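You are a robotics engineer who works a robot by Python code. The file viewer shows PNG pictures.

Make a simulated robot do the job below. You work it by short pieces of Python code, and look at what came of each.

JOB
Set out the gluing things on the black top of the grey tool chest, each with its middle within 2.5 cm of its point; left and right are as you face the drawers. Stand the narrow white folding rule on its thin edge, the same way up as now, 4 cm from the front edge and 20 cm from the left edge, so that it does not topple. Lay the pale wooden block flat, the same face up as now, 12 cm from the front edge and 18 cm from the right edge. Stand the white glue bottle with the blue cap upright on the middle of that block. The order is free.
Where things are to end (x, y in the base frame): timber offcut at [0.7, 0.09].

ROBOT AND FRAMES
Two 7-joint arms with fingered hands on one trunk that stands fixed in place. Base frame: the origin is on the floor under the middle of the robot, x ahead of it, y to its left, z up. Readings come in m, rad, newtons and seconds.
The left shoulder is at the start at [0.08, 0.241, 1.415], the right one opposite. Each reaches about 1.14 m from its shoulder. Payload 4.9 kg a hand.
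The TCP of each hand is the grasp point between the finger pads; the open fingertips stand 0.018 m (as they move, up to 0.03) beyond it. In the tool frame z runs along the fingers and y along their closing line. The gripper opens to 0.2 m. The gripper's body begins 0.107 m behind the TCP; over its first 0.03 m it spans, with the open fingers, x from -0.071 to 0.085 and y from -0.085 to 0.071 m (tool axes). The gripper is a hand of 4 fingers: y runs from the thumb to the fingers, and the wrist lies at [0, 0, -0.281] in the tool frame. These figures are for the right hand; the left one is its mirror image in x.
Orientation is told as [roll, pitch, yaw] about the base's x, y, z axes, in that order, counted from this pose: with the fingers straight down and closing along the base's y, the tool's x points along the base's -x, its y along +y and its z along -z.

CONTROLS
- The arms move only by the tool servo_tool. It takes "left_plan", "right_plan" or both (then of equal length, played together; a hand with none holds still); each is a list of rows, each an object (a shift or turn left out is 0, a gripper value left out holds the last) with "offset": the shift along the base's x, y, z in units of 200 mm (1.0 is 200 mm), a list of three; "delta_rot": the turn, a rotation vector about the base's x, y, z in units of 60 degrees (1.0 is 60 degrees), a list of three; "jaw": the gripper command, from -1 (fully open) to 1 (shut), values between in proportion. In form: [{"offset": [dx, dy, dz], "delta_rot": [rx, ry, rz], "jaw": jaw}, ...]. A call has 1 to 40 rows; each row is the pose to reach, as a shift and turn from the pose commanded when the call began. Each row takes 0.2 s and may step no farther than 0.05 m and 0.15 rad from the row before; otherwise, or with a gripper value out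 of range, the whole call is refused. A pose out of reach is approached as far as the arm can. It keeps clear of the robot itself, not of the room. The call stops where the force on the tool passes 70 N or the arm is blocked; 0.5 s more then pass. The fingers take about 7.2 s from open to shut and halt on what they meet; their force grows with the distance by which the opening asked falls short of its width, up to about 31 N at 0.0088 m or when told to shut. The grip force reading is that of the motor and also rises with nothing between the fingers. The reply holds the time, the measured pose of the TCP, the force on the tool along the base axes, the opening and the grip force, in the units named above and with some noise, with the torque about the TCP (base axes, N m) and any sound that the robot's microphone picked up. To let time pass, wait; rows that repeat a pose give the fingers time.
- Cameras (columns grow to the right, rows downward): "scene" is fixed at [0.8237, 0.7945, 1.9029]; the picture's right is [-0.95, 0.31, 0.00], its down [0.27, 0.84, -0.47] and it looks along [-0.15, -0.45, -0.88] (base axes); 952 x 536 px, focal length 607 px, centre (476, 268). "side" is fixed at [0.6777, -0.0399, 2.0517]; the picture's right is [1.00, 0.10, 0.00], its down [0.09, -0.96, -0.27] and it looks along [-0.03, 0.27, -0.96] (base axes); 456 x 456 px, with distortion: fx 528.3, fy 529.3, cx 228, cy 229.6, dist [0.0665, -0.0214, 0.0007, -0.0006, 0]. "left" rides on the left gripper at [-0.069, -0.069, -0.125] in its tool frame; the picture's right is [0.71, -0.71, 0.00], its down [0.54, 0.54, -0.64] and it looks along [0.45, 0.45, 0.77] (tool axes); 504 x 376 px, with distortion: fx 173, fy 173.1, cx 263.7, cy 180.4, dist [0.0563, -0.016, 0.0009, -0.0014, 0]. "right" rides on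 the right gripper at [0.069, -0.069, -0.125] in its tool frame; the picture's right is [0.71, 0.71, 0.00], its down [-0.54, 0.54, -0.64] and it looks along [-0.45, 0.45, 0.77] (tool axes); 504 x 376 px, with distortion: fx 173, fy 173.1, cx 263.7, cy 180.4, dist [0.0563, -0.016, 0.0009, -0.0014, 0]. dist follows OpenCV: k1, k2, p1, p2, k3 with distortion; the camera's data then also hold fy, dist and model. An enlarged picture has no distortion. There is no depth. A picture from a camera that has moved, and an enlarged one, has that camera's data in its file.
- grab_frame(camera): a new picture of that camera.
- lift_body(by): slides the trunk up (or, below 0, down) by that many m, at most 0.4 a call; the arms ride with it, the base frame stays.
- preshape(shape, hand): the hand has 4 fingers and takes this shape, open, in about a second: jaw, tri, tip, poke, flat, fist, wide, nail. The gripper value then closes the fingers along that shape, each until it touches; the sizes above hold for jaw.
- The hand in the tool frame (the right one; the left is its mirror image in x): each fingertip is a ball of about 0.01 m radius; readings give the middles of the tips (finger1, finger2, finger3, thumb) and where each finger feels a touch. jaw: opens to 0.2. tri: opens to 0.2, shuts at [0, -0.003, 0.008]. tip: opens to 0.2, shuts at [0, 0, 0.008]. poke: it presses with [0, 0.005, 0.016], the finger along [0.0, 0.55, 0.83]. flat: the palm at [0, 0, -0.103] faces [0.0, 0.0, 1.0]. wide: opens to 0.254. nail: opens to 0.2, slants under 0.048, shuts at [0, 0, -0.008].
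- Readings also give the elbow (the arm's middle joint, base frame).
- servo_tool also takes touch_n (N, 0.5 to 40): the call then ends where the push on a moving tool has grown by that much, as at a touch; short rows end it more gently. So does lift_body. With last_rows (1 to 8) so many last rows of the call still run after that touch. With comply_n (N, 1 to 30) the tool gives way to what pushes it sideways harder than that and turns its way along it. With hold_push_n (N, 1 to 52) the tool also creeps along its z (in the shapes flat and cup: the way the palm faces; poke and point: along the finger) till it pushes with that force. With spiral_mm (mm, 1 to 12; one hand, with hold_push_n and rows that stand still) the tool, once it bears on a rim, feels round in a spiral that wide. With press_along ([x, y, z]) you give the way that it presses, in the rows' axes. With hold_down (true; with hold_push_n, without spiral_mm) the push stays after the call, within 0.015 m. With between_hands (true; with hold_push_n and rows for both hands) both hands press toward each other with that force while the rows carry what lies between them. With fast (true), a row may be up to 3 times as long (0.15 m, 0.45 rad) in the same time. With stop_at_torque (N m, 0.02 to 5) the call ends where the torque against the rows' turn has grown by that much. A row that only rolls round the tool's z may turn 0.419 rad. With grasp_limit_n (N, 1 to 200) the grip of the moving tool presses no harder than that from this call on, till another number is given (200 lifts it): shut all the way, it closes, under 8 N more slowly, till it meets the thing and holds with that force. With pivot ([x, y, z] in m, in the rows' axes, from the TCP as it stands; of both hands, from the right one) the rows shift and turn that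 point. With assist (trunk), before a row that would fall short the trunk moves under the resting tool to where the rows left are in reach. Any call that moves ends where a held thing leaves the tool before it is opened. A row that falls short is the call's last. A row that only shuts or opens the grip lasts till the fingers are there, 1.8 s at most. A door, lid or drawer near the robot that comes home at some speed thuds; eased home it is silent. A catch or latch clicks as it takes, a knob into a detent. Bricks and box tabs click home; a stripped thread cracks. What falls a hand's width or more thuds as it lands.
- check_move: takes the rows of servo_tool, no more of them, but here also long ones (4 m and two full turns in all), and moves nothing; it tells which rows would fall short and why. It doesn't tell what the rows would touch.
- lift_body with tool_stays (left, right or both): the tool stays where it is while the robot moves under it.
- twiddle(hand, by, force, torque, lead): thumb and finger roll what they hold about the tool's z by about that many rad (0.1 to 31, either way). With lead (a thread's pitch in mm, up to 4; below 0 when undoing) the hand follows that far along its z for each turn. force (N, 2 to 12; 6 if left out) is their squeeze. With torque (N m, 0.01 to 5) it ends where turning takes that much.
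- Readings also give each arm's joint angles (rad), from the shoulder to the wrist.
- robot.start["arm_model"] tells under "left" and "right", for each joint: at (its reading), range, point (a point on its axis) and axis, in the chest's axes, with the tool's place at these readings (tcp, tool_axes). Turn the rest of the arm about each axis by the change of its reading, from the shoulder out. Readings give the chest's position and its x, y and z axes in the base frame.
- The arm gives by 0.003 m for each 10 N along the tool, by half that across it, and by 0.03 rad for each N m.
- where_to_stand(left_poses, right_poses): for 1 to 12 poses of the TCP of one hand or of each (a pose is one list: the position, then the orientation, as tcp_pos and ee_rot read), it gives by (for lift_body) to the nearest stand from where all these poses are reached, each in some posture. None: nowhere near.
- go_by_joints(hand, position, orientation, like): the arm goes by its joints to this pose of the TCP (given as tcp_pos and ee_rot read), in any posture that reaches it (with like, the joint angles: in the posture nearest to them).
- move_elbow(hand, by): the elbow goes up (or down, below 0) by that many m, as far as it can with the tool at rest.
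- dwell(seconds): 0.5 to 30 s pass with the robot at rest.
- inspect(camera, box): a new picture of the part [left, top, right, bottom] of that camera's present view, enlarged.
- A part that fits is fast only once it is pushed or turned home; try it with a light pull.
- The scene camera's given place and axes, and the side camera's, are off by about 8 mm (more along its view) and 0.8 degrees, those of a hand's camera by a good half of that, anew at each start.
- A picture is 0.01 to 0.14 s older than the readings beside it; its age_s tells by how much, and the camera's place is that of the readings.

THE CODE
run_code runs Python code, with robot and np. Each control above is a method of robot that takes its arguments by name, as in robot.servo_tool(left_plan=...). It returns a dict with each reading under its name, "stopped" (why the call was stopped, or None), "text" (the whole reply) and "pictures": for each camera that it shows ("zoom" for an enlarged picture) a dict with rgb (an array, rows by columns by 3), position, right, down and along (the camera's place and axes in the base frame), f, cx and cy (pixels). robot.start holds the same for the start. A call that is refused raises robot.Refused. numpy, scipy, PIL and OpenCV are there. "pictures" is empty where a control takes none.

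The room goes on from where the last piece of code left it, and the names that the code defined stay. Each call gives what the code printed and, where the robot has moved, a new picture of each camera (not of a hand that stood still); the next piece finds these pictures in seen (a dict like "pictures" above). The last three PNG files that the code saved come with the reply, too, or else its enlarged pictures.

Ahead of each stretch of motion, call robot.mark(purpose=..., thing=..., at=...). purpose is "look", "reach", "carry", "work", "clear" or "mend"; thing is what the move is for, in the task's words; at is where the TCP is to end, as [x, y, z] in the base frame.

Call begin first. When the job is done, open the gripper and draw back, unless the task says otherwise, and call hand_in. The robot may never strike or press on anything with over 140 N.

Request:
begin()

```text
The code runs in /workdir/runs/start0.
time: 0.0
left_tcp_pos: [0.5714, 0.4575, 1.2386]
left_ee_rot: [0.0, 0.003, 0.0]
left_ft_force: [-0.2, -0.2, -0.1]
left_torque: [-0.02, 0.02, -0.01]
left_finger_gap: 0.1997
left_grasp_force: 0.1
left_shape: jaw
left_fingertips: [[-0.1101, 0.0001, 0.008], [0.0004, 0.1104, 0.008], [0.1097, -0.0002, 0.008], [0.0002, -0.1109, 0.0083]]
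left_joint angles: [-0.438, 1.382, 1.168, 1.984, -1.546, -2.012, 0.07]
left_elbow: [0.4977, 0.0885, 1.3477]
right_tcp_pos: [0.7502, -0.102, 1.3141]
right_ee_rot: [0.0, 0.001, 0.0]
right_ft_force: [-0.5, 0.1, 0.3]
right_torque: [0.0, 0.02, 0.02]
right_finger_gap: 0.2
right_grasp_force: 0.0
right_shape: jaw
right_fingertips: [[0.1093, 0.0001, 0.0084], [0.0008, 0.1085, 0.008], [-0.1091, -0.0002, 0.0079], [0.0003, -0.1102, 0.0081]]
right_joint angles: [0.426, 1.552, -1.119, 1.442, 1.484, -2.016, -0.579]
right_elbow: [0.4988, -0.3927, 1.4248]
trunk travel left (down, up): [-0.432, 0.408]
chest position: [0.0087, -0.0012, 1.4137]
chest axes: [[1.0, 0.0, -0.0055], [0.0, 1.0, 0.0002], [0.0055, -0.0002, 1.0]]
at 0 s; pictures: scene, right, left, side
```

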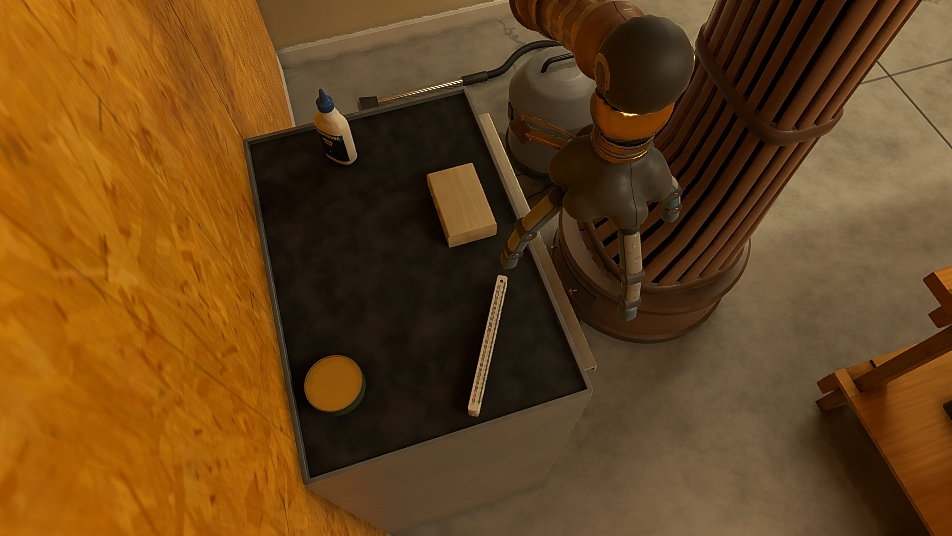

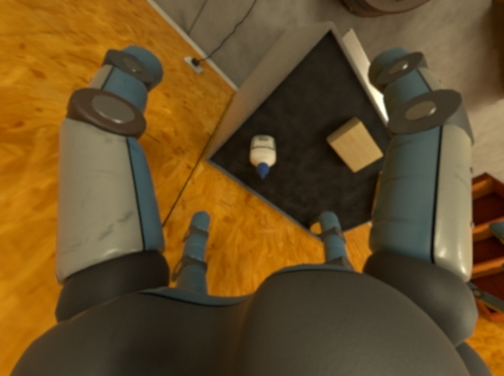

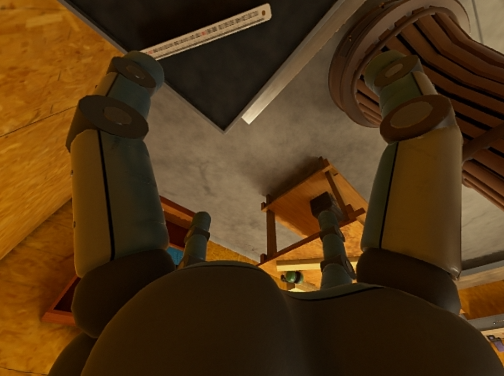

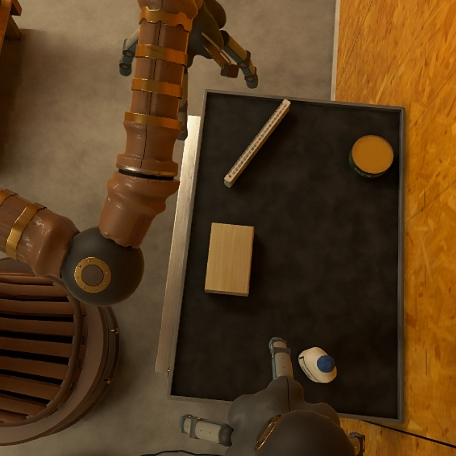

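```python
import numpy as np, cv2, json
from PIL import Image
S=robot.start
print(S.keys())
for k,p in S['pictures'].items():
    print(k,{a:(b if a!='rgb' else b.shape) for a,b in p.items()})
print(json.dumps(S['arm_model'],default=lambda o:o.tolist()))
z1=robot.inspect(camera='scene',box=[230,60,630,500])
z2=robot.inspect(camera='side',box=[150,80,420,430])
```

```text
dict_keys(['stopped', 'text', 'time', 'left_tcp_pos', 'left_ee_rot', 'left_ft_force', 'left_torque', 'left_finger_gap', 'left_grasp_force', 'left_shape', 'left_fingertips', 'left_joint angles', 'left_elbow', 'right_tcp_pos', 'right_ee_rot', 'right_ft_force', 'right_torque', 'right_finger_gap', 'right_grasp_force', 'right_shape', 'right_fingertips', 'right_joint angles', 'right_elbow', 'trunk travel left (down, up)', 'chest position', 'chest axes', 'pictures', 'arm_model'])
scene {'position': array([0.8237, 0.7945, 1.9029]), 'right': array([-0.9507,  0.3102,  0.    ]), 'down': array([ 0.2737,  0.8386, -0.471 ]), 'along': array([-0.1461, -0.4478, -0.8821]), 'f': 607.1, 'cx': 476.0, 'cy': 268.0, 'age_s': 0.087, 'rgb': (536, 952, 3)}
right {'position': array([ 0.6802, -0.1734,  1.4385]), 'right': array([-0.7071,  0.7071,  0.    ]), 'down': array([0.5425, 0.5424, 0.6414]), 'along': array([ 0.4535,  0.4536, -0.7672]), 'f': 173.0, 'cx': 263.7, 'cy': 180.4, 'fy': 173.1, 'dist': array([ 0.0563, -0.016 ,  0.0009, -0.0014,  0.    ]), 'model': 'radial', 'age_s': 0.054, 'rgb': (376, 504, 3)}
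left {'position': array([0.6411, 0.3873, 1.363 ]), 'right': array([-0.7074, -0.7068,  0.0009]), 'down': array([-0.5404,  0.5418,  0.6439]), 'along': array([-0.4556,  0.455 , -0.7651]), 'f': 173.0, 'cx': 263.7, 'cy': 180.4, 'fy': 173.1, 'dist': array([ 0.0563, -0.016 ,  0.0009, -0.0014,  0.    ]), 'model': 'radial', 'age_s': 0.053, 'rgb': (376, 504, 3)}
side {'position': array([ 0.6777, -0.0399,  2.0517]), 'right': array([0.9952, 0.0983, 0.    ]), 'down': array([ 0.0946, -0.9577, -0.2717]), 'along': array([-0.0267,  0.2704, -0.9624]), 'f': 528.3, 'cx': 228.0, 'cy': 229.6, 'fy': 529.3, 'dist': array([ 0.0665, -0.0214,  0.0007, -0.0006,  0.    ]), 'model': 'radial', 'age_s': 0.124, 'rgb': (456, 456, 3)}
{"left": {"at": [-0.43773, 1.38195, 1.1678, 1.98357, -1.54636, -2.01324, 0.06999], "range": [[-1.8675, 1.8675], [-1.15192, 2.16421], [-2.56563, 2.56563], [0.03491, 2.56563], [-2.86234, 2.86234], [-2.00713, 2.00713], [-3.00197, 3.00197]], "point": [[0.0715, 0.2412, 0.1108], [0.0722, 0.2412, 0.0005], [0.1916, 0.1853, -0.024], [0.4893, 0.0882, -0.0652], [0.5384, 0.2048, -0.0091], [0.555, 0.4579, 0.1111], [0.5557, 0.4579, 0.0411]], "axis": [[-0.0055, 0.0002, 1.0], [-0.4239, -0.9057, -0.0022], [-0.8906, 0.4164, 0.1827], [-0.0148, -0.4282, 0.9036], [-0.059, -0.9017, -0.4283], [0.9975, -0.0701, 0.0101], [-0.0101, 0.0005, 0.9999]], "slides": [false, false, false, false, false, false, false], "tcp": [0.5578, 0.4578, -0.1696], "tool_axes": [[-0.9999, 0.0002, -0.0101], [0.0002, 1.0, -0.0005], [0.0101, -0.0005, -0.9999]]}, "right": {"at": [0.42673, 1.55177, -1.11823, 1.44234, 1.48336, -2.01498, -0.58015], "range": [[-1.8675, 1.8675], [-1.15192, 2.16421], [-2.56563, 2.56563], [0.03491, 2.56563], [-2.86234, 2.86234], [-2.00713, 2.00713], [-3.00197, 3.00197]], "point": [[0.0715, -0.2407, 0.1109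], [0.0722, -0.2407, 0.0006], [0.1943, -0.2962, -0.0013], [0.4948, -0.392, 0.0126], [0.5951, -0.3135, 0.067], [0.7329, -0.1014, 0.1887], [0.7335, -0.1015, 0.1187]], "axis": [[0.0055, -0.0002, -1.0], [-0.4139, -0.9103, -0.0021], [0.9103, -0.4138, -0.0139], [-0.1704, -0.4049, 0.8983], [0.4909, 0.7556, 0.4337], [0.8363, -0.5483, 0.0087], [0.0097, -0.0011, -1.0]], "slides": [false, false, false, false, false, false, false], "tcp": [0.7356, -0.1017, -0.092], "tool_axes": [[-1.0, 0.0001, -0.0097], [0.0001, 1.0, -0.0011], [0.0097, -0.0011, -1.0]]}}
at 0 s; pictures: 002_zoom.png, 003_zoom.png
```

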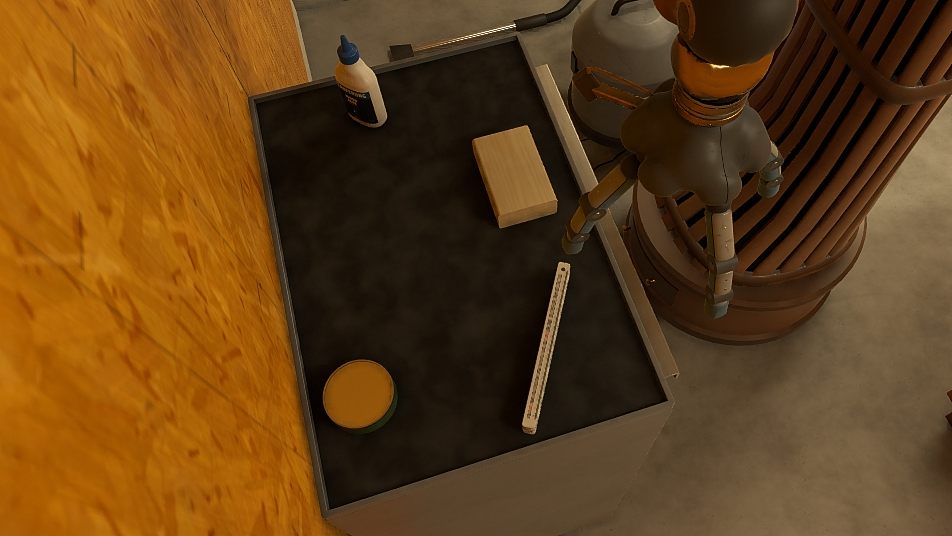

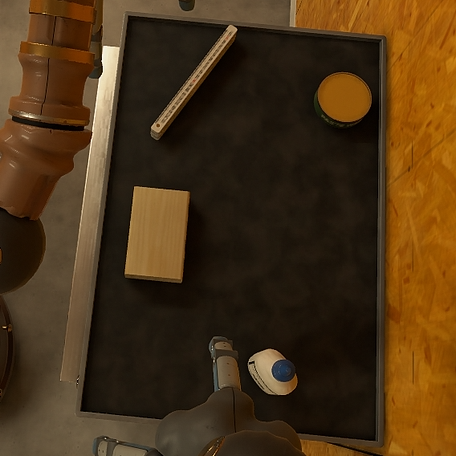

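```python
def cam(p): return {k:v for k,v in p.items() if k!='rgb'}
print(cam(z1['pictures']['zoom']));print(cam(z2['pictures']['zoom']))
def ray(p,u,v):
    fy=p.get('fy',p['f'])
    if 'dist' in p and p['dist'] is not None:
        K=np.array([[p['f'],0,p['cx']],[0,fy,p['cy']],[0,0,1]])
        x,y=cv2.undistortPointsIter(np.array([[[u,v]]],float),K,np.array(p['dist']),None,None,(3,100,1e-9))[0,0]
    else: x,y=(u-p['cx'])/p['f'],(v-p['cy'])/fy
    d=x*np.array(p['right'])+y*np.array(p['down'])+np.array(p['along'])
    return np.array(p['position']),d/np.linalg.norm(d)
def proj(p,X):
    X=np.atleast_2d(X)-p['position']
    c=np.c_[X@p['right'],X@p['down'],X@p['along']]
    K=np.array([[p['f'],0,p['cx']],[0,p.get('fy',p['f']),p['cy']],[0,0,1]])
    return cv2.projectPoints(c,np.zeros(3),np.zeros(3),K,np.array(p.get('dist',np.zeros(5)),float))[0][:,0]
def onz(p,u,v,z):
    o,d=ray(p,u,v); return o+d*(z-o[2])/d[2]
def tri(*obs):
    A=np.zeros((3,3));b=np.zeros(3);R=[]
    for p,u,v in obs:
        o,d=ray(p,u,v);M=np.eye(3)-np.outer(d,d);A+=M;b+=M@o;R.append((o,M))
    X=np.linalg.solve(A,b)
    return X,[float(np.linalg.norm(M@(X-o))) for o,M in R]
def zoom(c,box):
    return robot.inspect(camera=c,box=box)['pictures']['zoom']
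def save(p,name,s=1,g=1):
    a=p['rgb'] if isinstance(p,dict) else p
    a=(255*(a/255.)**(1/g)).astype(np.uint8)
    if s!=1: a=cv2.resize(a,None,fx=s,fy=s,interpolation=cv2.INTER_CUBIC)
    Image.fromarray(a).save(name)
np.set_printoptions(precision=4,suppress=True)
P=S['pictures']
sc_b=zoom('scene',[255,80,415,170]); sc_k=zoom('scene',[380,158,548,253]); sc_r=zoom('scene',[350,268,630,425])
for n,p in [('a',sc_b),('b',sc_k),('c',sc_r)]: save(p,n+'.png',g=1.4)
for a,b in [((244,139),(404,423)),((464,87),(167,399)),((591,391),(204,90)),((305,485),(405,107))]:
    print(tri((P['scene'],*a),(P['side'],*b)))
```

```text
{'position': array([0.8237, 0.7945, 1.9029]), 'right': array([-0.9507,  0.3102,  0.    ]), 'down': array([ 0.2737,  0.8386, -0.471 ]), 'along': array([-0.1461, -0.4478, -0.8821]), 'f': 739.5, 'cx': 532.0, 'cy': 253.4, 'age_s': 0.087}
{'position': array([ 0.6777, -0.0399,  2.0517]), 'right': array([0.9952, 0.0983, 0.    ]), 'down': array([ 0.0946, -0.9577, -0.2717]), 'along': array([-0.0267,  0.2704, -0.9624]), 'f': 695.1, 'cx': 155.4, 'cy': 195.4, 'age_s': 0.124}
(array([ 1.0127, -0.082 ,  0.983 ]), [0.0018646847086788527, 0.0018646847086786207])
(array([ 0.5633, -0.0858,  0.9755]), [0.0008555128369086487, 0.0008555128369087623])
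(array([0.5633, 0.5862, 0.9722]), [0.0025911686967612407, 0.0025911686967613487])
(array([1.0167, 0.5864, 0.9736]), [0.0011957321276272273, 0.0011957321276268706])
at 0 s; pictures: a.png, b.png, c.png
```

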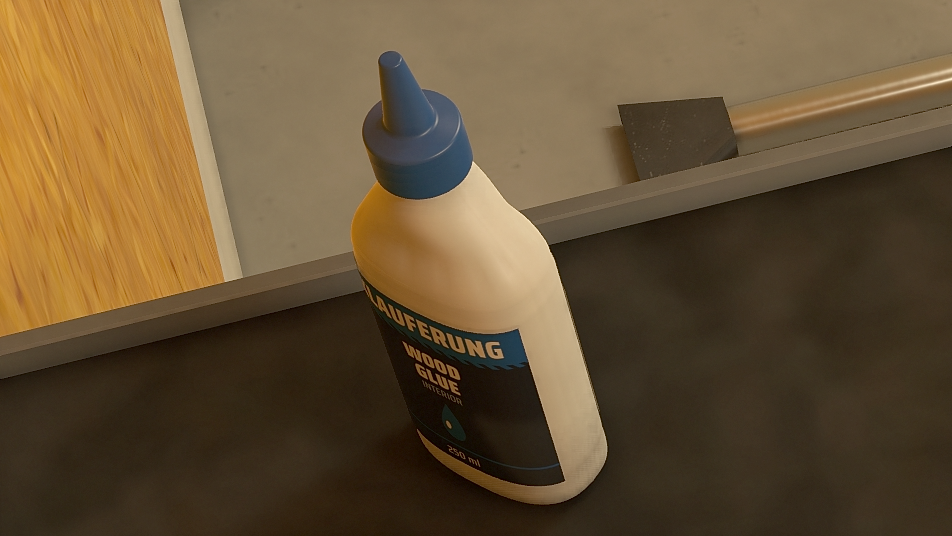

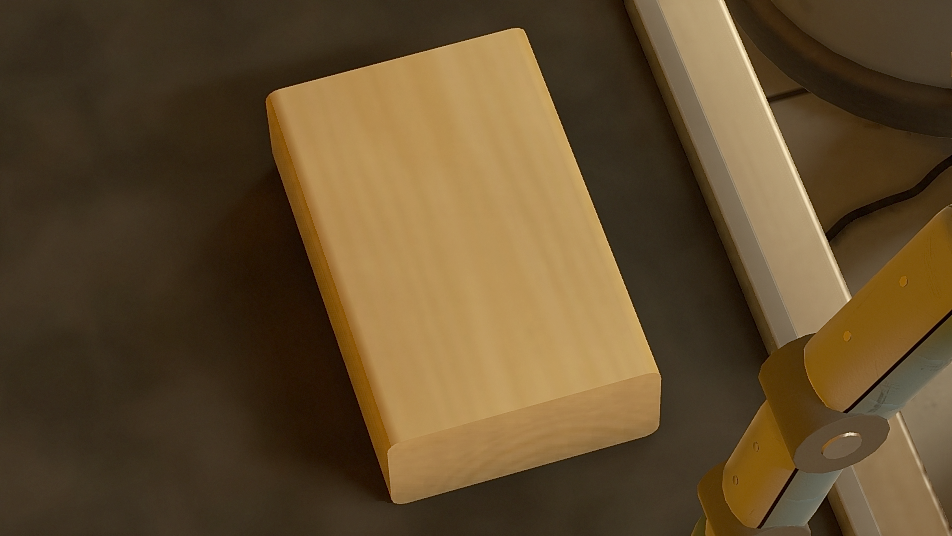

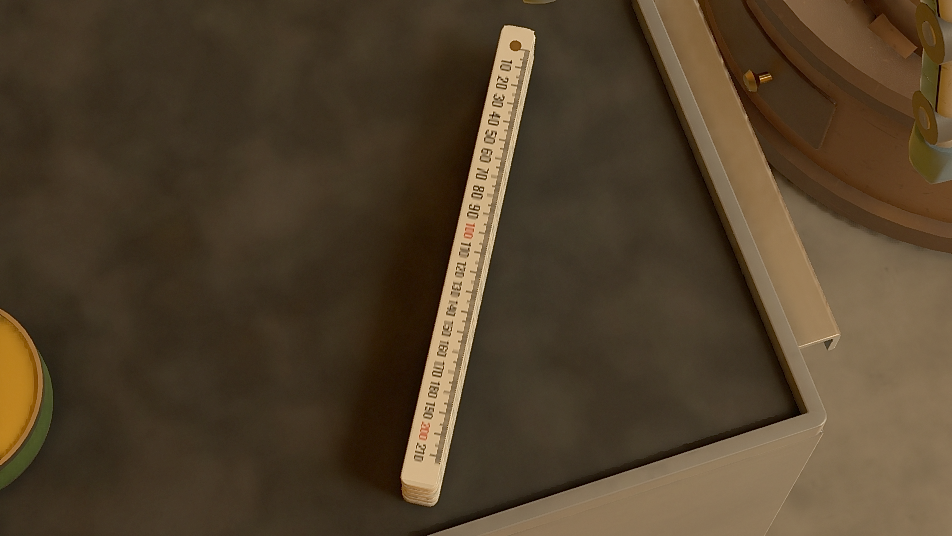

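```python
sd_b=zoom('side',[280,325,360,405]); sd_k=zoom('side',[185,214,275,304]); sd_r=zoom('side',[198,83,318,203])
for n,p in [('a',sd_b),('b',sd_k),('c',sd_r)]: save(p,n+'.png',s=2,g=1.4)
```

```text
at 0 s; pictures: a.png, b.png, c.png
```

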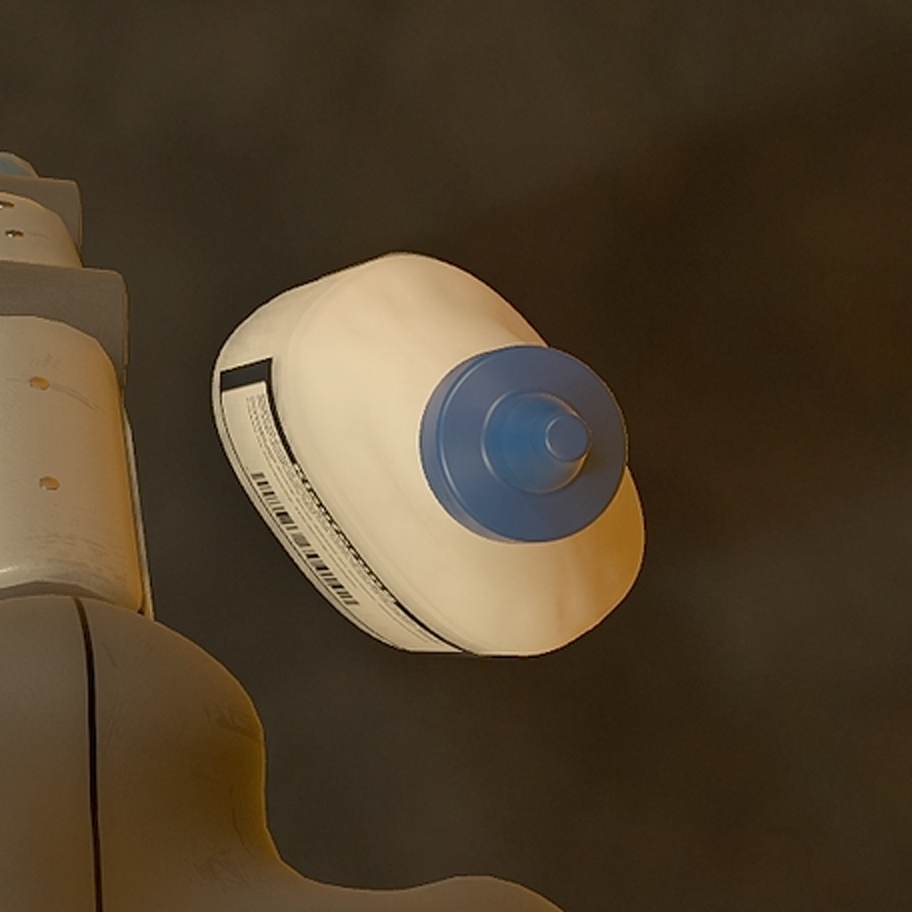

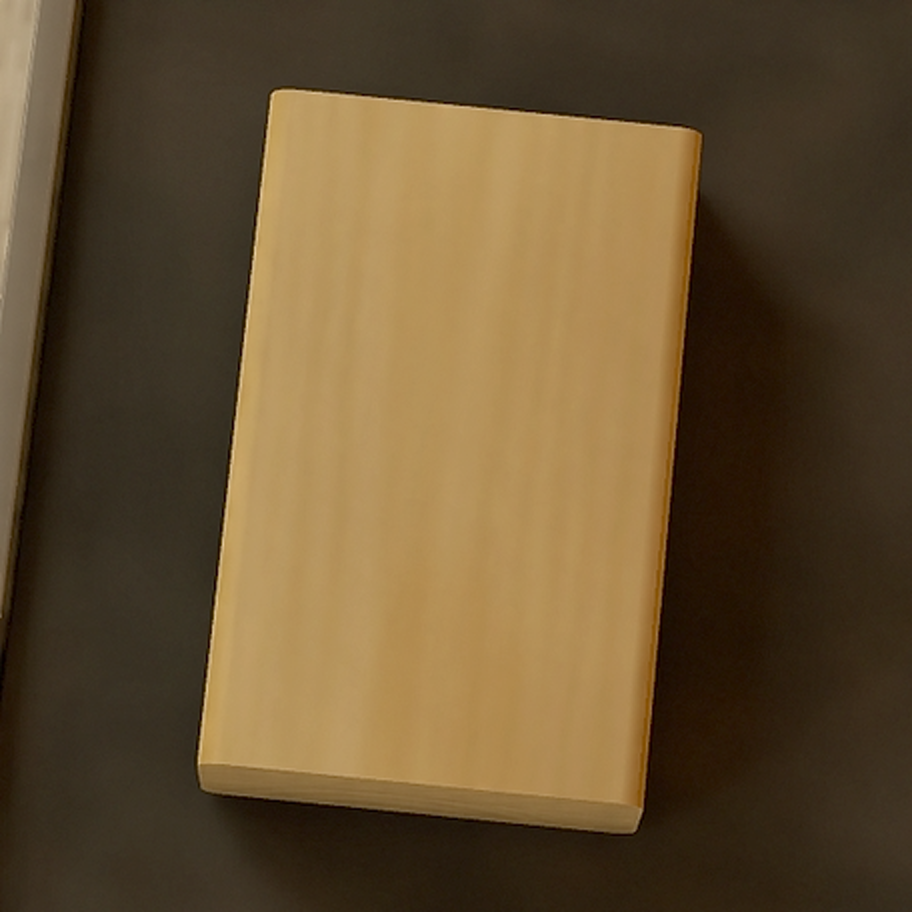

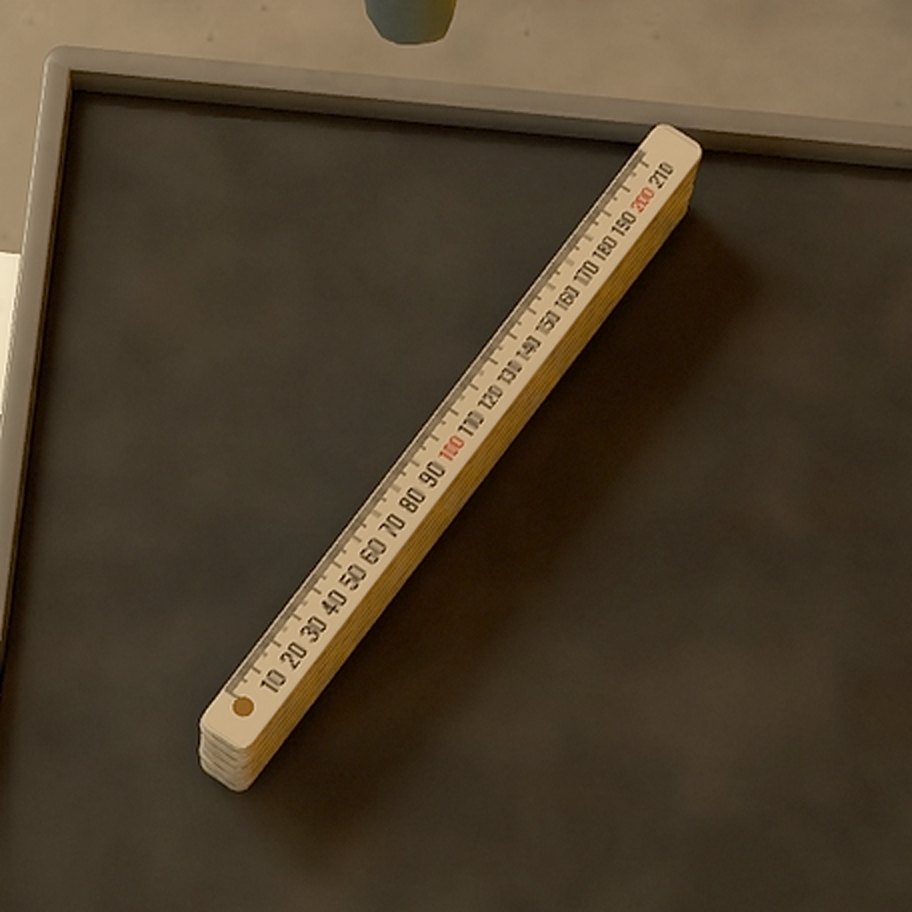

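```python
h=lambda u,v:((u-0.5)/2,(v-0.5)/2)
F={
'btip':[(sc_b,389.5,59),(sd_b,*h(567,438))],
'bcapc':[(sc_b,411,126),(sd_b,*h(531,440))],
'k_fr':[(sc_k,525,26),(sd_k,*h(198,764))],
'k_br':[(sc_k,266,94),(sd_k,*h(644,806))],
'k_bl':[(sc_k,388,444),(sd_k,*h(702,129))],
'k_fl':[(sc_k,661,371),(sd_k,*h(271,88))],
'rivet':[(sc_r,515.5,46),(sd_r,*h(243,707))],
'r100':[(sc_r,468,231),(sd_r,*h(452,448))],
'r200':[(sc_r,424,431),(sd_r,*h(642,200))],
'rendA':[(sc_r,519,28),(sd_r,*h(222,737))],
'rendB':[(sc_r,418,485),(sd_r,*h(683,134))],
'rimin':[(sc_r,807,412),(sd_r,*h(71,69))],
}
for k,o in F.items(): print(k,*tri(*o))
lf=zoom('left',[110,0,290,140]); rt=zoom('right',[195,105,335,210]); rk=zoom('right',[290,95,410,185])
for n,p in [('a',lf),('b',rt),('c',rk)]: save(p,n+'.png',s=2,g=1.4)
```

```text
btip [0.8422 0.0034 1.1421] [0.000952744924486321, 0.0009527449244859228]
bcapc [0.8418 0.0038 1.1158] [0.0007703267005144958, 0.0007703267005146586]
k_fr [0.6133 0.1268 1.0051] [0.0009668892335665364, 0.0009668892335664641]
k_br [0.7014 0.1271 1.0053] [0.0008764879766245112, 0.000876487976624264]
k_bl [0.7016 0.2659 1.0053] [0.0002917018209406586, 0.0002917018209407447]
k_fl [0.6134 0.2662 1.0042] [0.00026608220065076906, 0.0002660822006506546]
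rivet [0.6411 0.3731 0.9999] [0.00017861407927263802, 0.00017861407927277382]
r100 [0.6934 0.4577 0.9992] [0.0008726993206529172, 0.000872699320652608]
r200 [0.7422 0.542  0.9981] [0.0011766077597725516, 0.0011766077597725913]
rendA [0.6361 0.3639 0.9992] [0.0001434792863068302, 0.00014347928630647683]
rendB [0.7524 0.5643 0.9985] [0.0010141170742044815, 0.0010141170742043407]
rimin [0.5697 0.5816 0.9746] [0.0009903565112493286, 0.0009903565112494227]
at 0 s; pictures: a.png, b.png, c.png
```

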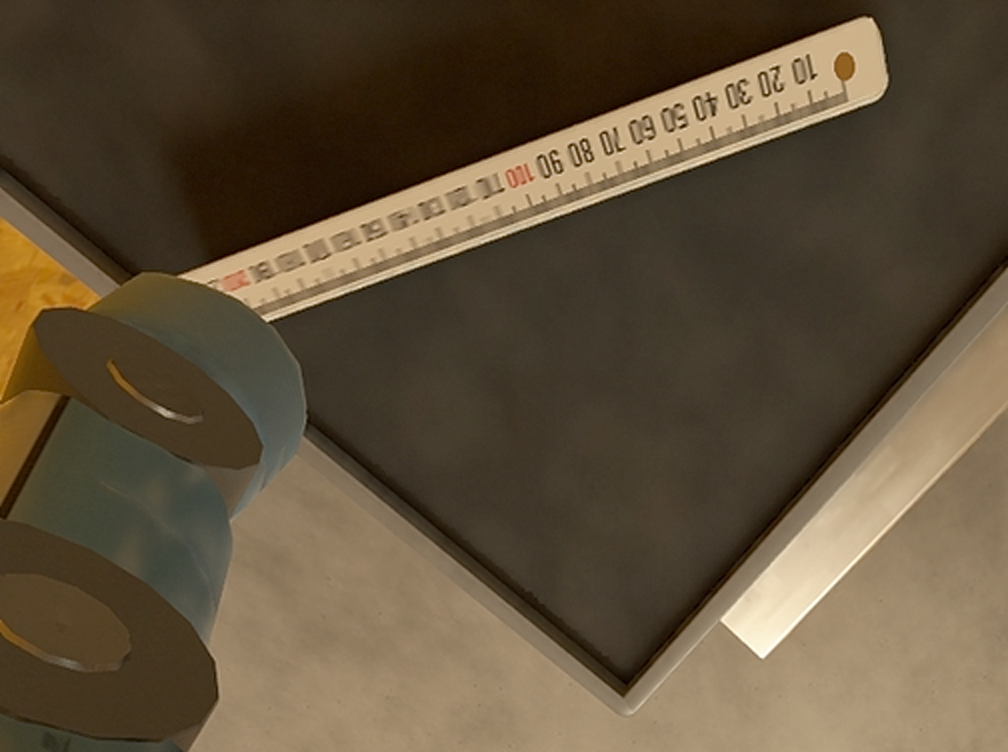

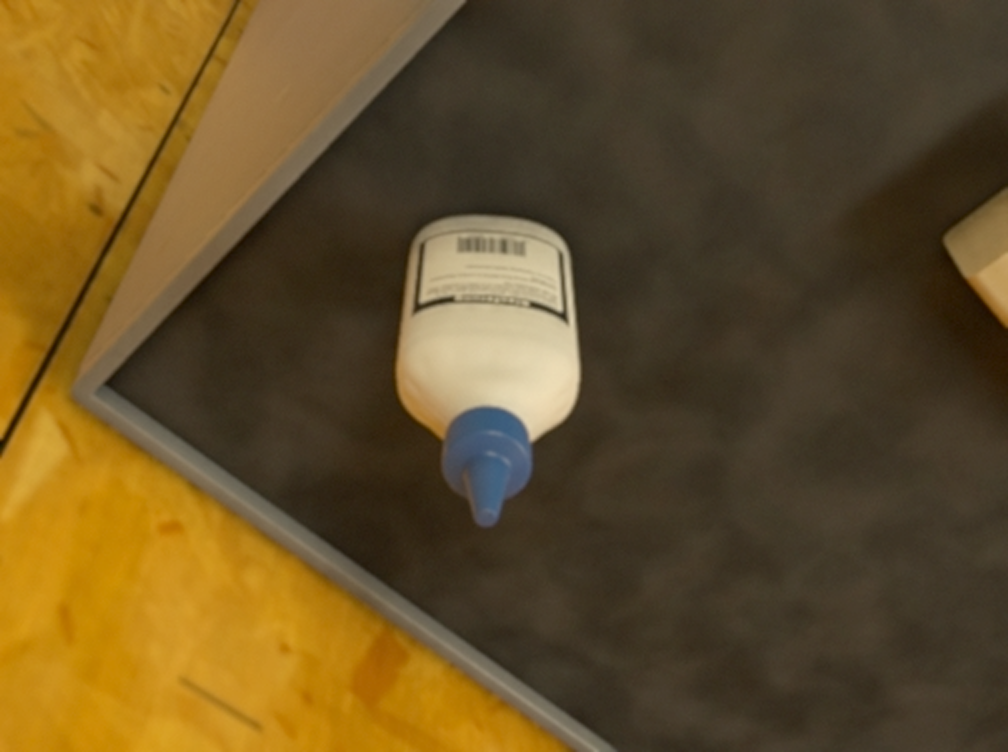

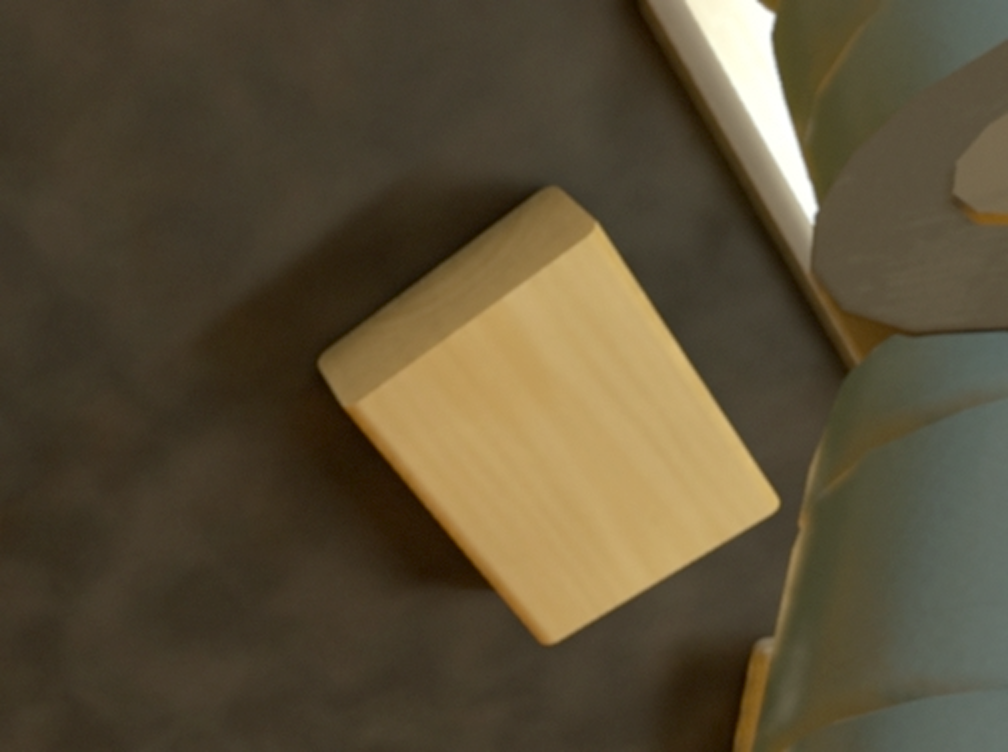

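```python
F['btip'].append((rt,*h(486,518)))
F['k_fr'].append((rk,*h(598,222)));F['k_br'].append((rk,*h(349,409)));F['k_bl'].append((rk,*h(546,648)));F['k_fl'].append((rk,*h(782,507)))
F['rivet'].append((lf,*h(844,66)));F['r100'].append((lf,*h(519,177)));F['r200'].append((lf,*h(235,281)));F['rimin'].append((lf,*h(624,697)))
for k,o in F.items(): 
    X,e=tri(*o);print(k,X,np.array(e))
C={'fl':[.5697,.5816,.9746],'fr':[.57,-.08,.975],'br':[1.008,-.077,.978],'bl':[1.01,.581,.974]}
Z={}
def zat(c,X,w,src=None):
    p=(src or P)[c];u,v=proj(p,X)[0];H,W=p['rgb'].shape[:2];hh=w*H/W
    l=min(max(u-w/2,0),W-w);t=min(max(v-hh/2,0),H-hh)
    return zoom(c,[int(l),int(t),int(l+w),int(t+hh)])
def sheet(items,name,n=4,r=60,s=3,g=1.6):
    tiles=[];org=[]
    for p,X in items:
        u,v=np.round(proj(p,X)[0]).astype(int)
        a=np.pad(p['rgb'],((r,r),(r,r),(0,0)))[v:v+2*r,u:u+2*r]
        tiles.append(cv2.resize(a,None,fx=s,fy=s,interpolation=cv2.INTER_CUBIC));org.append((u-r,v-r))
    while len(tiles)%n: tiles.append(np.zeros_like(tiles[0]))
    save(np.vstack([np.hstack(tiles[i:i+n]) for i in range(0,len(tiles),n)]),name,g=g)
    def back(U,V):
        i=int(V//(2*r*s))*n+int(U//(2*r*s))
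        return items[i][0],org[i][0]+((U%(2*r*s))+.5)/s-.5,org[i][1]+((V%(2*r*s))+.5)/s-.5
    return back
items=[]
for c,w in [('scene',160),('side',76)]:
    for k,X in C.items():
        Z[c,k]=zat(c,X,w);items.append((Z[c,k],X))
for k in ['fr','br']:
    Z['right',k]=zat('right',C[k],84);items.append((Z['right',k],C[k]))
Z['left','fl']=zat('left',C['fl'],84);items.append((Z['left','fl'],C['fl']))
bk=sheet(items,'a.png',r=50)
```

```text
btip [ 0.8457 -0.0006  1.1395] [0.0044 0.0045 0.0079]
bcapc [0.8418 0.0038 1.1158] [0.0008 0.0008]
k_fr [0.6175 0.125  0.9999] [0.0063 0.0043 0.0101]
k_br [0.7058 0.1251 1.002 ] [0.0056 0.0041 0.0094]
k_bl [0.7062 0.2646 1.0022] [0.0053 0.0048 0.0098]
k_fl [0.6182 0.2656 1.001 ] [0.0056 0.0048 0.0103]
rivet [0.6459 0.3735 1.0035] [0.0041 0.0051 0.0087]
r100 [0.6971 0.457  1.0037] [0.0031 0.0047 0.007 ]
r200 [0.7453 0.5403 1.0025] [0.0031 0.0046 0.0067]
rendA [0.6361 0.3639 0.9992] [0.0001 0.0001]
rendB [0.7524 0.5643 0.9985] [0.001 0.001]
rimin [0.574  0.5808 0.9727] [0.0037 0.0057 0.0094]
at 0 s; pictures: a.png
```

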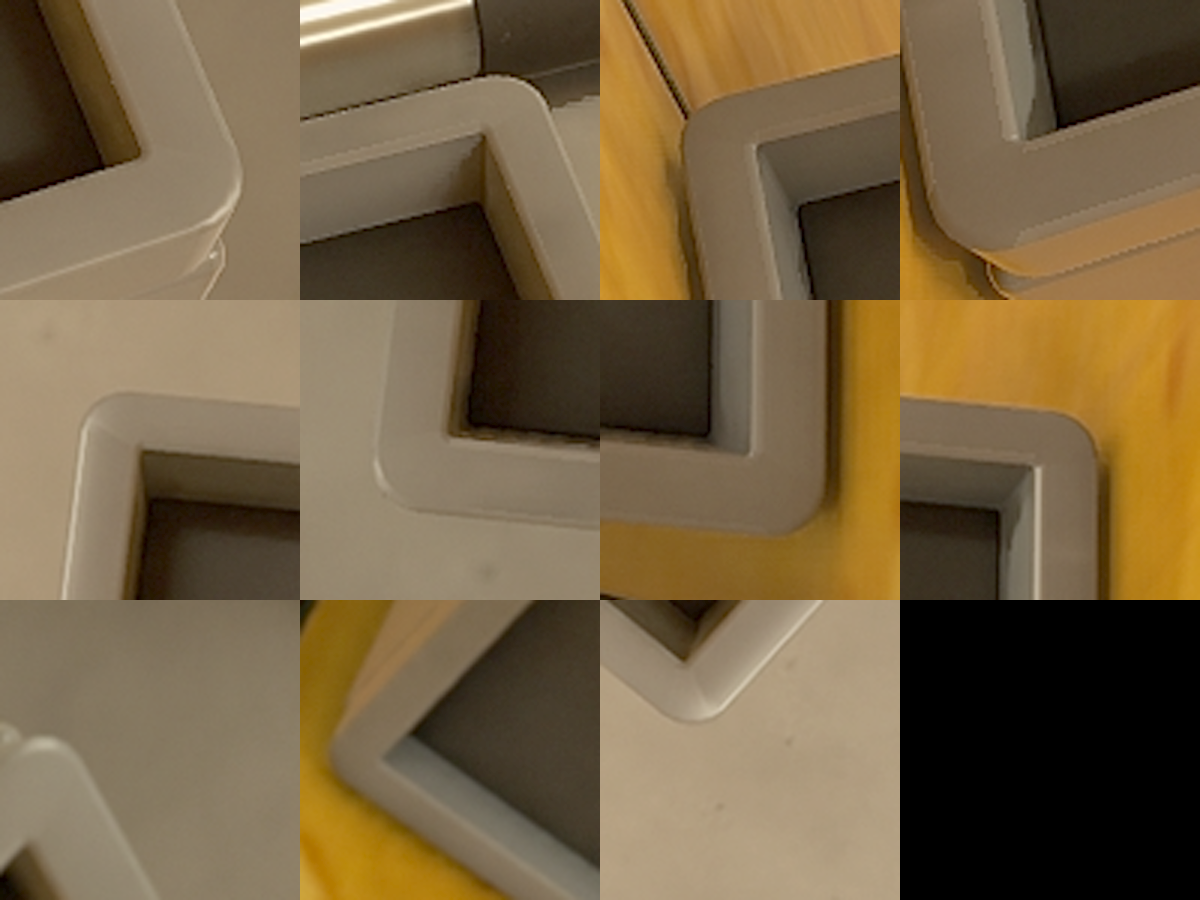

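```python
from scipy.optimize import least_squares
from scipy.spatial.transform import Rotation as Rot
OBS=[]  # (feature, camera name, picture, u, v)
def cname(p):
    for c in P:
        if np.allclose(p['position'],P[c]['position'],atol=3e-3): return c
for k,o in F.items():
    if k=='rimin': continue
    for p,u,v in o: OBS.append((k,cname(p),cam(p),u,v))
for k,U,V in [('c_fl',143,158),('c_fr',485,133),('c_br',755,144),('c_bl',1014,142),('c_fl',140,449),('c_fr',448,436),('c_br',754,456),('c_bl',1038,466),('c_fr',24,846),('c_br',382,759),('c_fl',688,663),
              ('m_fr',480,202),('m_br',799,205),('m_fl',148,498),('m_fr',468,425),('m_br',709,436),('m_bl',1000,510),('m_br',412,734),('m_fl',697,622)]:
    p,u,v=bk(U,V);OBS.append((k,cname(p),cam(p),u,v))
CN=['scene','side','left','right']
def corr(p,e):
    A=np.c_[p['right'],p['down'],p['along']]
    B=A@Rot.from_rotvec(e[3:]).as_matrix()
    q=dict(p);q['position']=p['position']+A@e[:3];q['right'],q['down'],q['along']=B.T
    return q
KNOWN={}
def bundle(extra=None):
    names=sorted(set(o[0] for o in OBS))
    X0=[]
    for n in names:
        o=[(p,u,v) for k,c,p,u,v in OBS if k==n]
        X0.append(KNOWN[n][0] if n in KNOWN else tri(*o)[0])
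    def un(x): return {c:x[6*i:6*i+6] for i,c in enumerate(CN)},{n:x[24+3*i:27+3*i] for i,n in enumerate(names)}
    def res(x):
        E,X=un(x);r=[]
        for c in CN:
            s=1 if c in('scene','side') else .55
            r+=list(E[c]/(s*np.array([.0046,.0046,.007,.008,.008,.008])))
        for k,c,p,u,v in OBS:
            o,d=ray(corr(p,E[c]),u,v);w=X[k]-o
            r+=list(np.cross(d,w)/(.001 if k.startswith('k') or k.startswith('rend') else .0006))
        for g in [['c_fl','c_fr','c_br','c_bl'],['k_fr','k_br','k_bl','k_fl'],['rivet','r100','r200','rendA','rendB'],['m_fr','m_br','m_fl','m_bl']]:
            z=np.array([X[k][2] for k in g]);r+=list((z-z.mean())/.0004)
        for k in ['fl','fr','br','bl']: r+=list((X['c_'+k]-X['m_'+k])[:2]/.001)
        r+=list((X['btip']-X['bcapc'])[:2]/.0005)
        a=X['c_fl']-X['c_fr'];b=X['c_br']-X['c_fr']
        r+=list((X['c_bl']-X['c_br']-a)/.0005)+[a@b/.0003]
        for n,(Y,s) in KNOWN.items():
            if n in X: r+=list((X[n]-Y)/s)
        if extra: r+=list(extra(X))
        return np.array(r)
    X0[names.index('m_bl')]=np.array([1.01,.58,.96])
    s=least_squares(res,np.r_[np.zeros(24),np.ravel(X0)],x_scale=.01)
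    cov=np.linalg.inv(s.jac.T@s.jac);sd=un(np.sqrt(np.diag(cov)))[1]
    E,X=un(s.x);print('cost',s.cost,len(s.fun))
    for c in CN: print(c,E[c])
    for n in names: print(n,X[n],sd[n])
    return E,X
_t=tri
def tri(*o):
    if len(o)<2: return np.zeros(3),[]
    return _t(*o)
E,X=bundle()
it=[]
def Rtool(rpy): return Rot.from_euler('xyz',rpy).as_matrix()@np.diag([-1,1,-1])
def tips(r,hd): return np.array(r[hd+'_tcp_pos'])+np.array(r[hd+'_fingertips'])@Rtool(r[hd+'_ee_rot']).T
TL=tips(S,'left');TR=tips(S,'right');print(TL,TR)
for c,w,Y in [('scene',160,TL[0]),('scene',160,TL[1]),('scene',160,TL[2]),('side',76,TL[0]),('side',76,TL[2]),('side',76,TR[0]),('side',76,TR[1]),('side',76,TL[3])]:
    p=zat(c,Y,w);q=corr(p,E[c]);q['rgb']=p['rgb'].copy();u,v=proj(q,Y)[0]
    cv2.circle(q['rgb'],(int(round(u)),int(round(v))),int(.01*q['f']/((Y-q['position'])@q['along'])),(0,255,0),1);it.append((q,Y))
bk2=sheet(it,'a.png',r=70,s=2)
```

```text
cost 12.492678857486538 202
scene [-0.002   0.0025  0.0016 -0.0053 -0.01   -0.0037]
side [-0.0003  0.0042 -0.0011 -0.0003  0.0119 -0.0025]
left [ 0.0004  0.0007 -0.0006 -0.0014 -0.0012  0.0018]
right [ 0.0008  0.0004  0.0005  0.0026 -0.0013 -0.0026]
bcapc [0.8566 0.0004 1.1045] [0.0022 0.0022 0.0031]
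btip [0.8567 0.0001 1.131 ] [0.0021 0.0021 0.0029]
c_bl [1.0259 0.5827 0.9659] [0.0028 0.0031 0.0036]
c_br [ 1.0264 -0.0816  0.9658] [0.0028 0.0026 0.0037]
c_fl [0.5815 0.5824 0.966 ] [0.0023 0.003  0.0036]
c_fr [ 0.5821 -0.0819  0.9659] [0.0023 0.0023 0.0037]
k_bl [0.7151 0.2656 0.9948] [0.0021 0.0022 0.0035]
k_br [0.7151 0.1255 0.9947] [0.0021 0.0021 0.0035]
k_fl [0.6267 0.2658 0.9947] [0.0021 0.0022 0.0035]
k_fr [0.6265 0.1246 0.9946] [0.0021 0.0021 0.0035]
m_bl [1.0251 0.5822 0.9553] [0.0028 0.0032 0.0038]
m_br [ 1.0253 -0.0803  0.9555] [0.0028 0.0026 0.0038]
m_fl [0.5822 0.5821 0.9554] [0.0023 0.0031 0.0038]
m_fr [ 0.583  -0.0814  0.9555] [0.0023 0.0024 0.0038]
r100 [0.7061 0.4587 0.991 ] [0.0021 0.0025 0.0035]
r200 [0.7551 0.5435 0.991 ] [0.0022 0.0028 0.0035]
rendA [0.649  0.364  0.9909] [0.0022 0.0023 0.0035]
rendB [0.7652 0.5661 0.991 ] [0.0023 0.003  0.0035]
rivet [0.654  0.3733 0.991 ] [0.0021 0.0023 0.0035]
[[0.6815 0.4576 1.2303]
 [0.571  0.5679 1.2306]
 [0.4617 0.4573 1.2309]
 [0.5712 0.3466 1.2303]] [[ 0.6409 -0.1019  1.3058]
 [ 0.7494  0.0065  1.3061]
 [ 0.8593 -0.1022  1.3061]
 [ 0.7499 -0.2122  1.306 ]]
at 0 s; pictures: a.png
```

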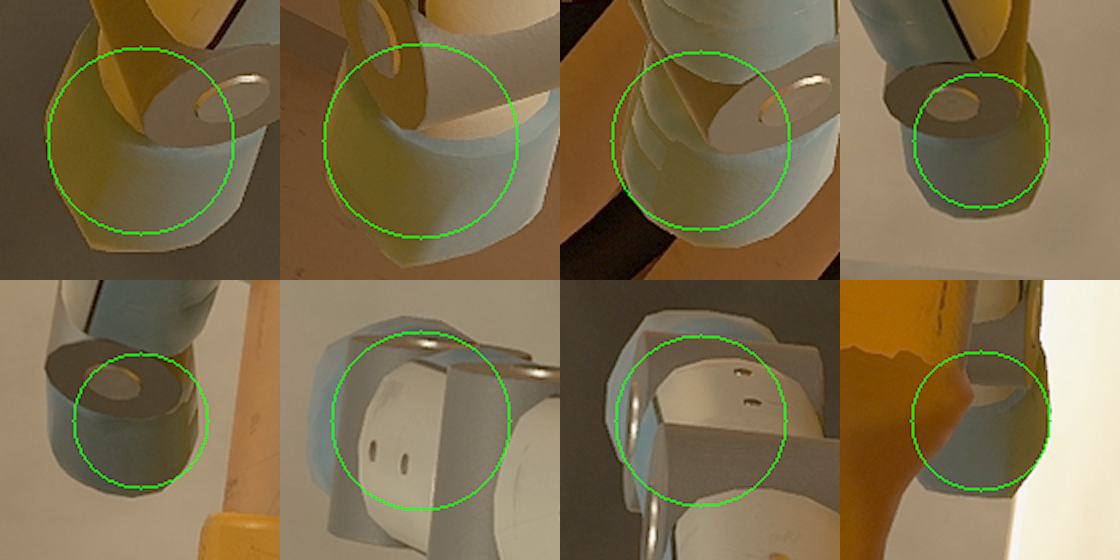

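```python
raw=[]
for (q,Y),c in zip(it,['scene']*3+['side']*5):
    p=cam(q)
    for a in ['position','right','down','along']: p[a]=P[c][a]
    raw.append((c,p,Y))
for i,n,U,V in [(0,'tL0',152,146),(1,'tL1',438,146),(2,'tL2',724,142),(3,'tL0',976,144),(4,'tL2',125,421),(5,'tR0',408,414),(6,'tR1',698,408)]:
    _,u,v=bk2(U,V);c,p,Y=raw[i];OBS.append((n,c,p,u,v));KNOWN[n]=(Y,.002)
E,X=bundle()
last=S
def pose(hd,r=None):
    r=r or last;return np.array(r[hd+'_tcp_pos']),Rot.from_euler('xyz',r[hd+'_ee_rot'])
def bez(pts,t):
    pts=[np.array(p,float) for p in pts]
    while len(pts)>1: pts=[(1-t)*a+t*b for a,b in zip(pts,pts[1:])]
    return pts[0]
J=lambda gap:float(np.clip(1-gap/.1,-1,1))
def plan(hd,ctrl,yaw=None,jaw=None,step=.035,n=None,rstep=.11,rspan=(0,1),jfrom=0):
    p0,R0=pose(hd)
    c=np.array([bez([p0]+list(ctrl),t) for t in np.linspace(0,1,300)])
    s=np.r_[0,np.cumsum(np.linalg.norm(np.diff(c,axis=0),axis=1))]
    rv=np.zeros(3) if yaw is None else (Rot.from_euler('z',yaw)*R0.inv()).as_rotvec()
    n=n or int(np.ceil(1.5*max(s[-1]/step,np.linalg.norm(rv)/rstep/(rspan[1]-rspan[0]),1.3)))
    rows=[]
    for i in range(1,n+1):
        t=i/n;e=t*t*(3-2*t)
        p=np.array([np.interp(e*s[-1],s,c[:,k]) for k in range(3)])
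        er=np.clip((e-rspan[0])/(rspan[1]-rspan[0]),0,1)
        row={'offset':((p-p0)/.2).tolist(),'delta_rot':(rv*er/(np.pi/3)).tolist()}
        if jaw is not None and e>=jfrom: row['jaw']=jaw
        rows.append(row)
    return rows
def show(r,hd):
    print('\n'.join(l for l in r['text'].split('\n') if not l.startswith('left' if hd=='right' else 'right') and not l.startswith('chest ax')),'| stopped:',r['stopped'])
def go(hd,rows,**k):
    global last
    last=robot.servo_tool(**{hd+'_plan':rows},**k);show(last,hd);return last
KC=np.mean([X[k] for k in ['k_fr','k_br','k_bl','k_fl']],0);print(KC)
hov=np.r_[KC[:2],1.05]
rows=plan('right',[[.70,.17,1.20],hov+[0,0,.06],hov],yaw=0,jaw=J(.165))
print(len(rows),robot.check_move(right_plan=rows+[{'offset':((np.r_[KC[:2],.995]-pose('right')[0])/.2).tolist()}])['text'])
```

```text
cost 13.529281076747068 238
scene [-0.0038  0.0022  0.0017 -0.0048 -0.0097 -0.0034]
side [ 0.0001  0.0045 -0.0015 -0.0003  0.0125 -0.0023]
left [ 0.0001  0.0004 -0.002  -0.0009 -0.0017  0.0018]
right [ 0.0002  0.001   0.0002  0.0019 -0.0018 -0.0025]
bcapc [ 0.8576 -0.0001  1.1055] [0.0013 0.0013 0.0018]
btip [ 0.8576 -0.0003  1.1319] [0.0013 0.0013 0.0017]
c_bl [1.0269 0.5817 0.9671] [0.0017 0.0016 0.0021]
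c_br [ 1.0272 -0.082   0.967 ] [0.0018 0.0017 0.0021]
c_fl [0.5829 0.5816 0.9672] [0.0013 0.0014 0.0021]
c_fr [ 0.5833 -0.0822  0.9671] [0.0013 0.0014 0.0021]
k_bl [0.7163 0.265  0.9959] [0.0012 0.0012 0.002 ]
k_br [0.7162 0.125  0.9958] [0.0012 0.0012 0.002 ]
k_fl [0.6279 0.2652 0.9959] [0.0012 0.0012 0.002 ]
k_fr [0.6277 0.1241 0.9957] [0.0012 0.0012 0.002 ]
m_bl [1.0262 0.5813 0.9566] [0.0018 0.0018 0.0023]
m_br [ 1.0261 -0.0807  0.9568] [0.0018 0.0017 0.0022]
m_fl [0.5836 0.5812 0.9566] [0.0013 0.0015 0.0023]
m_fr [ 0.5841 -0.0817  0.9567] [0.0014 0.0015 0.0022]
r100 [0.7074 0.4579 0.9922] [0.0011 0.0011 0.0019]
r200 [0.7563 0.5427 0.9922] [0.0012 0.0013 0.0019]
rendA [0.6502 0.3633 0.9921] [0.0012 0.0012 0.0019]
rendB [0.7665 0.5652 0.9922] [0.0014 0.0015 0.0019]
rivet [0.6553 0.3726 0.9922] [0.0011 0.0011 0.0019]
tL0 [0.6818 0.4572 1.2297] [0.001  0.001  0.0013]
tL1 [0.5708 0.5679 1.2307] [0.0013 0.0013 0.0019]
tL2 [0.4605 0.457  1.2308] [0.0011 0.0011 0.0013]
tR0 [ 0.6403 -0.1017  1.3058] [0.0012 0.0013 0.002 ]
tR1 [0.7498 0.0075 1.3062] [0.0011 0.0012 0.002 ]
[0.6721 0.1949 0.9958]
19 every row is in reach
right fingertips at the last pose, as now bent (base frame): [[0.561, 0.195, 0.988], [0.67, 0.304, 0.988], [0.779, 0.195, 0.988], [0.67, 0.085, 0.988]]
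at 0 s; pictures: scene, side
```

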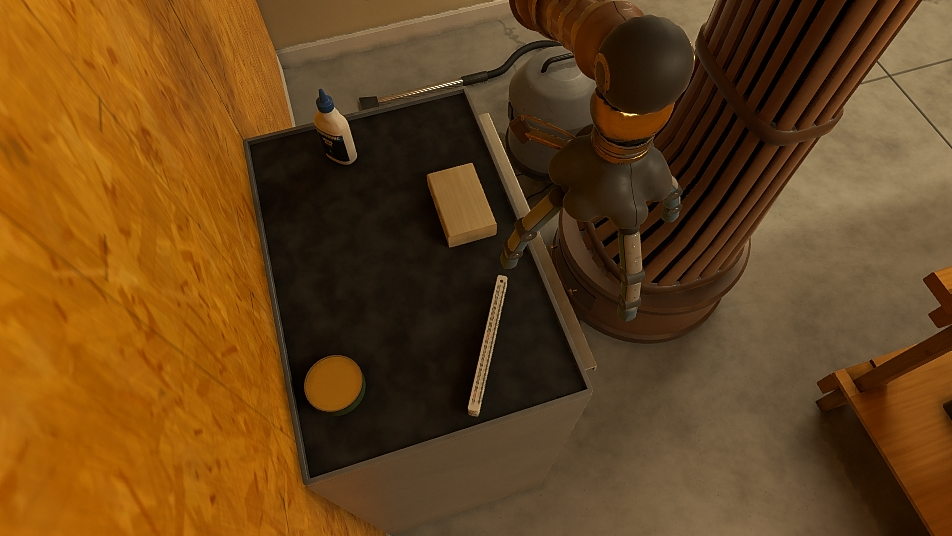

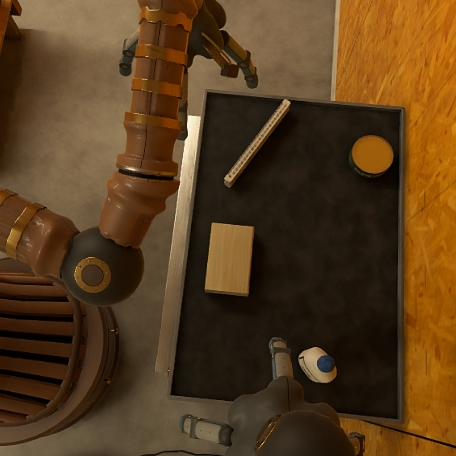

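```python
robot.mark(purpose='reach',thing='pale wooden block',at=[KC[0],KC[1],0.997])
r=go('right',rows)
print(tips(r,'right'))
```

```text
time: 4.9
right_tcp_pos: [0.6701, 0.1946, 1.0512]
right_ee_rot: [-0.002, 0.001, 0.0]
right_ft_force: [0.0, 0.5, 1.0]
right_torque: [-0.01, 0.01, -0.01]
right_finger_gap: 0.1613
right_grasp_force: 0.0
right_shape: jaw
right_fingertips: [[0.0924, 0.0003, 0.0076], [-0.0003, 0.0917, 0.0077], [-0.0925, 0.0004, 0.0082], [0.0001, -0.0917, 0.0075]]
right_joint angles: [-0.009, 1.422, -1.552, 1.314, 1.419, -1.552, -0.248]
right_elbow: [0.5239, -0.1963, 1.3496]
right joints allow a turn about the tool's z of: [3.316, -2.618]
trunk travel left (down, up): [-0.432, 0.408]
chest position: [0.0079, 0.0022, 1.4138] | stopped: None
[[0.5777 0.1949 1.0437]
 [0.6704 0.2863 1.0433]
 [0.7626 0.195  1.0429]
 [0.67   0.1029 1.0439]]
at 5 s; pictures: scene, right, side
```

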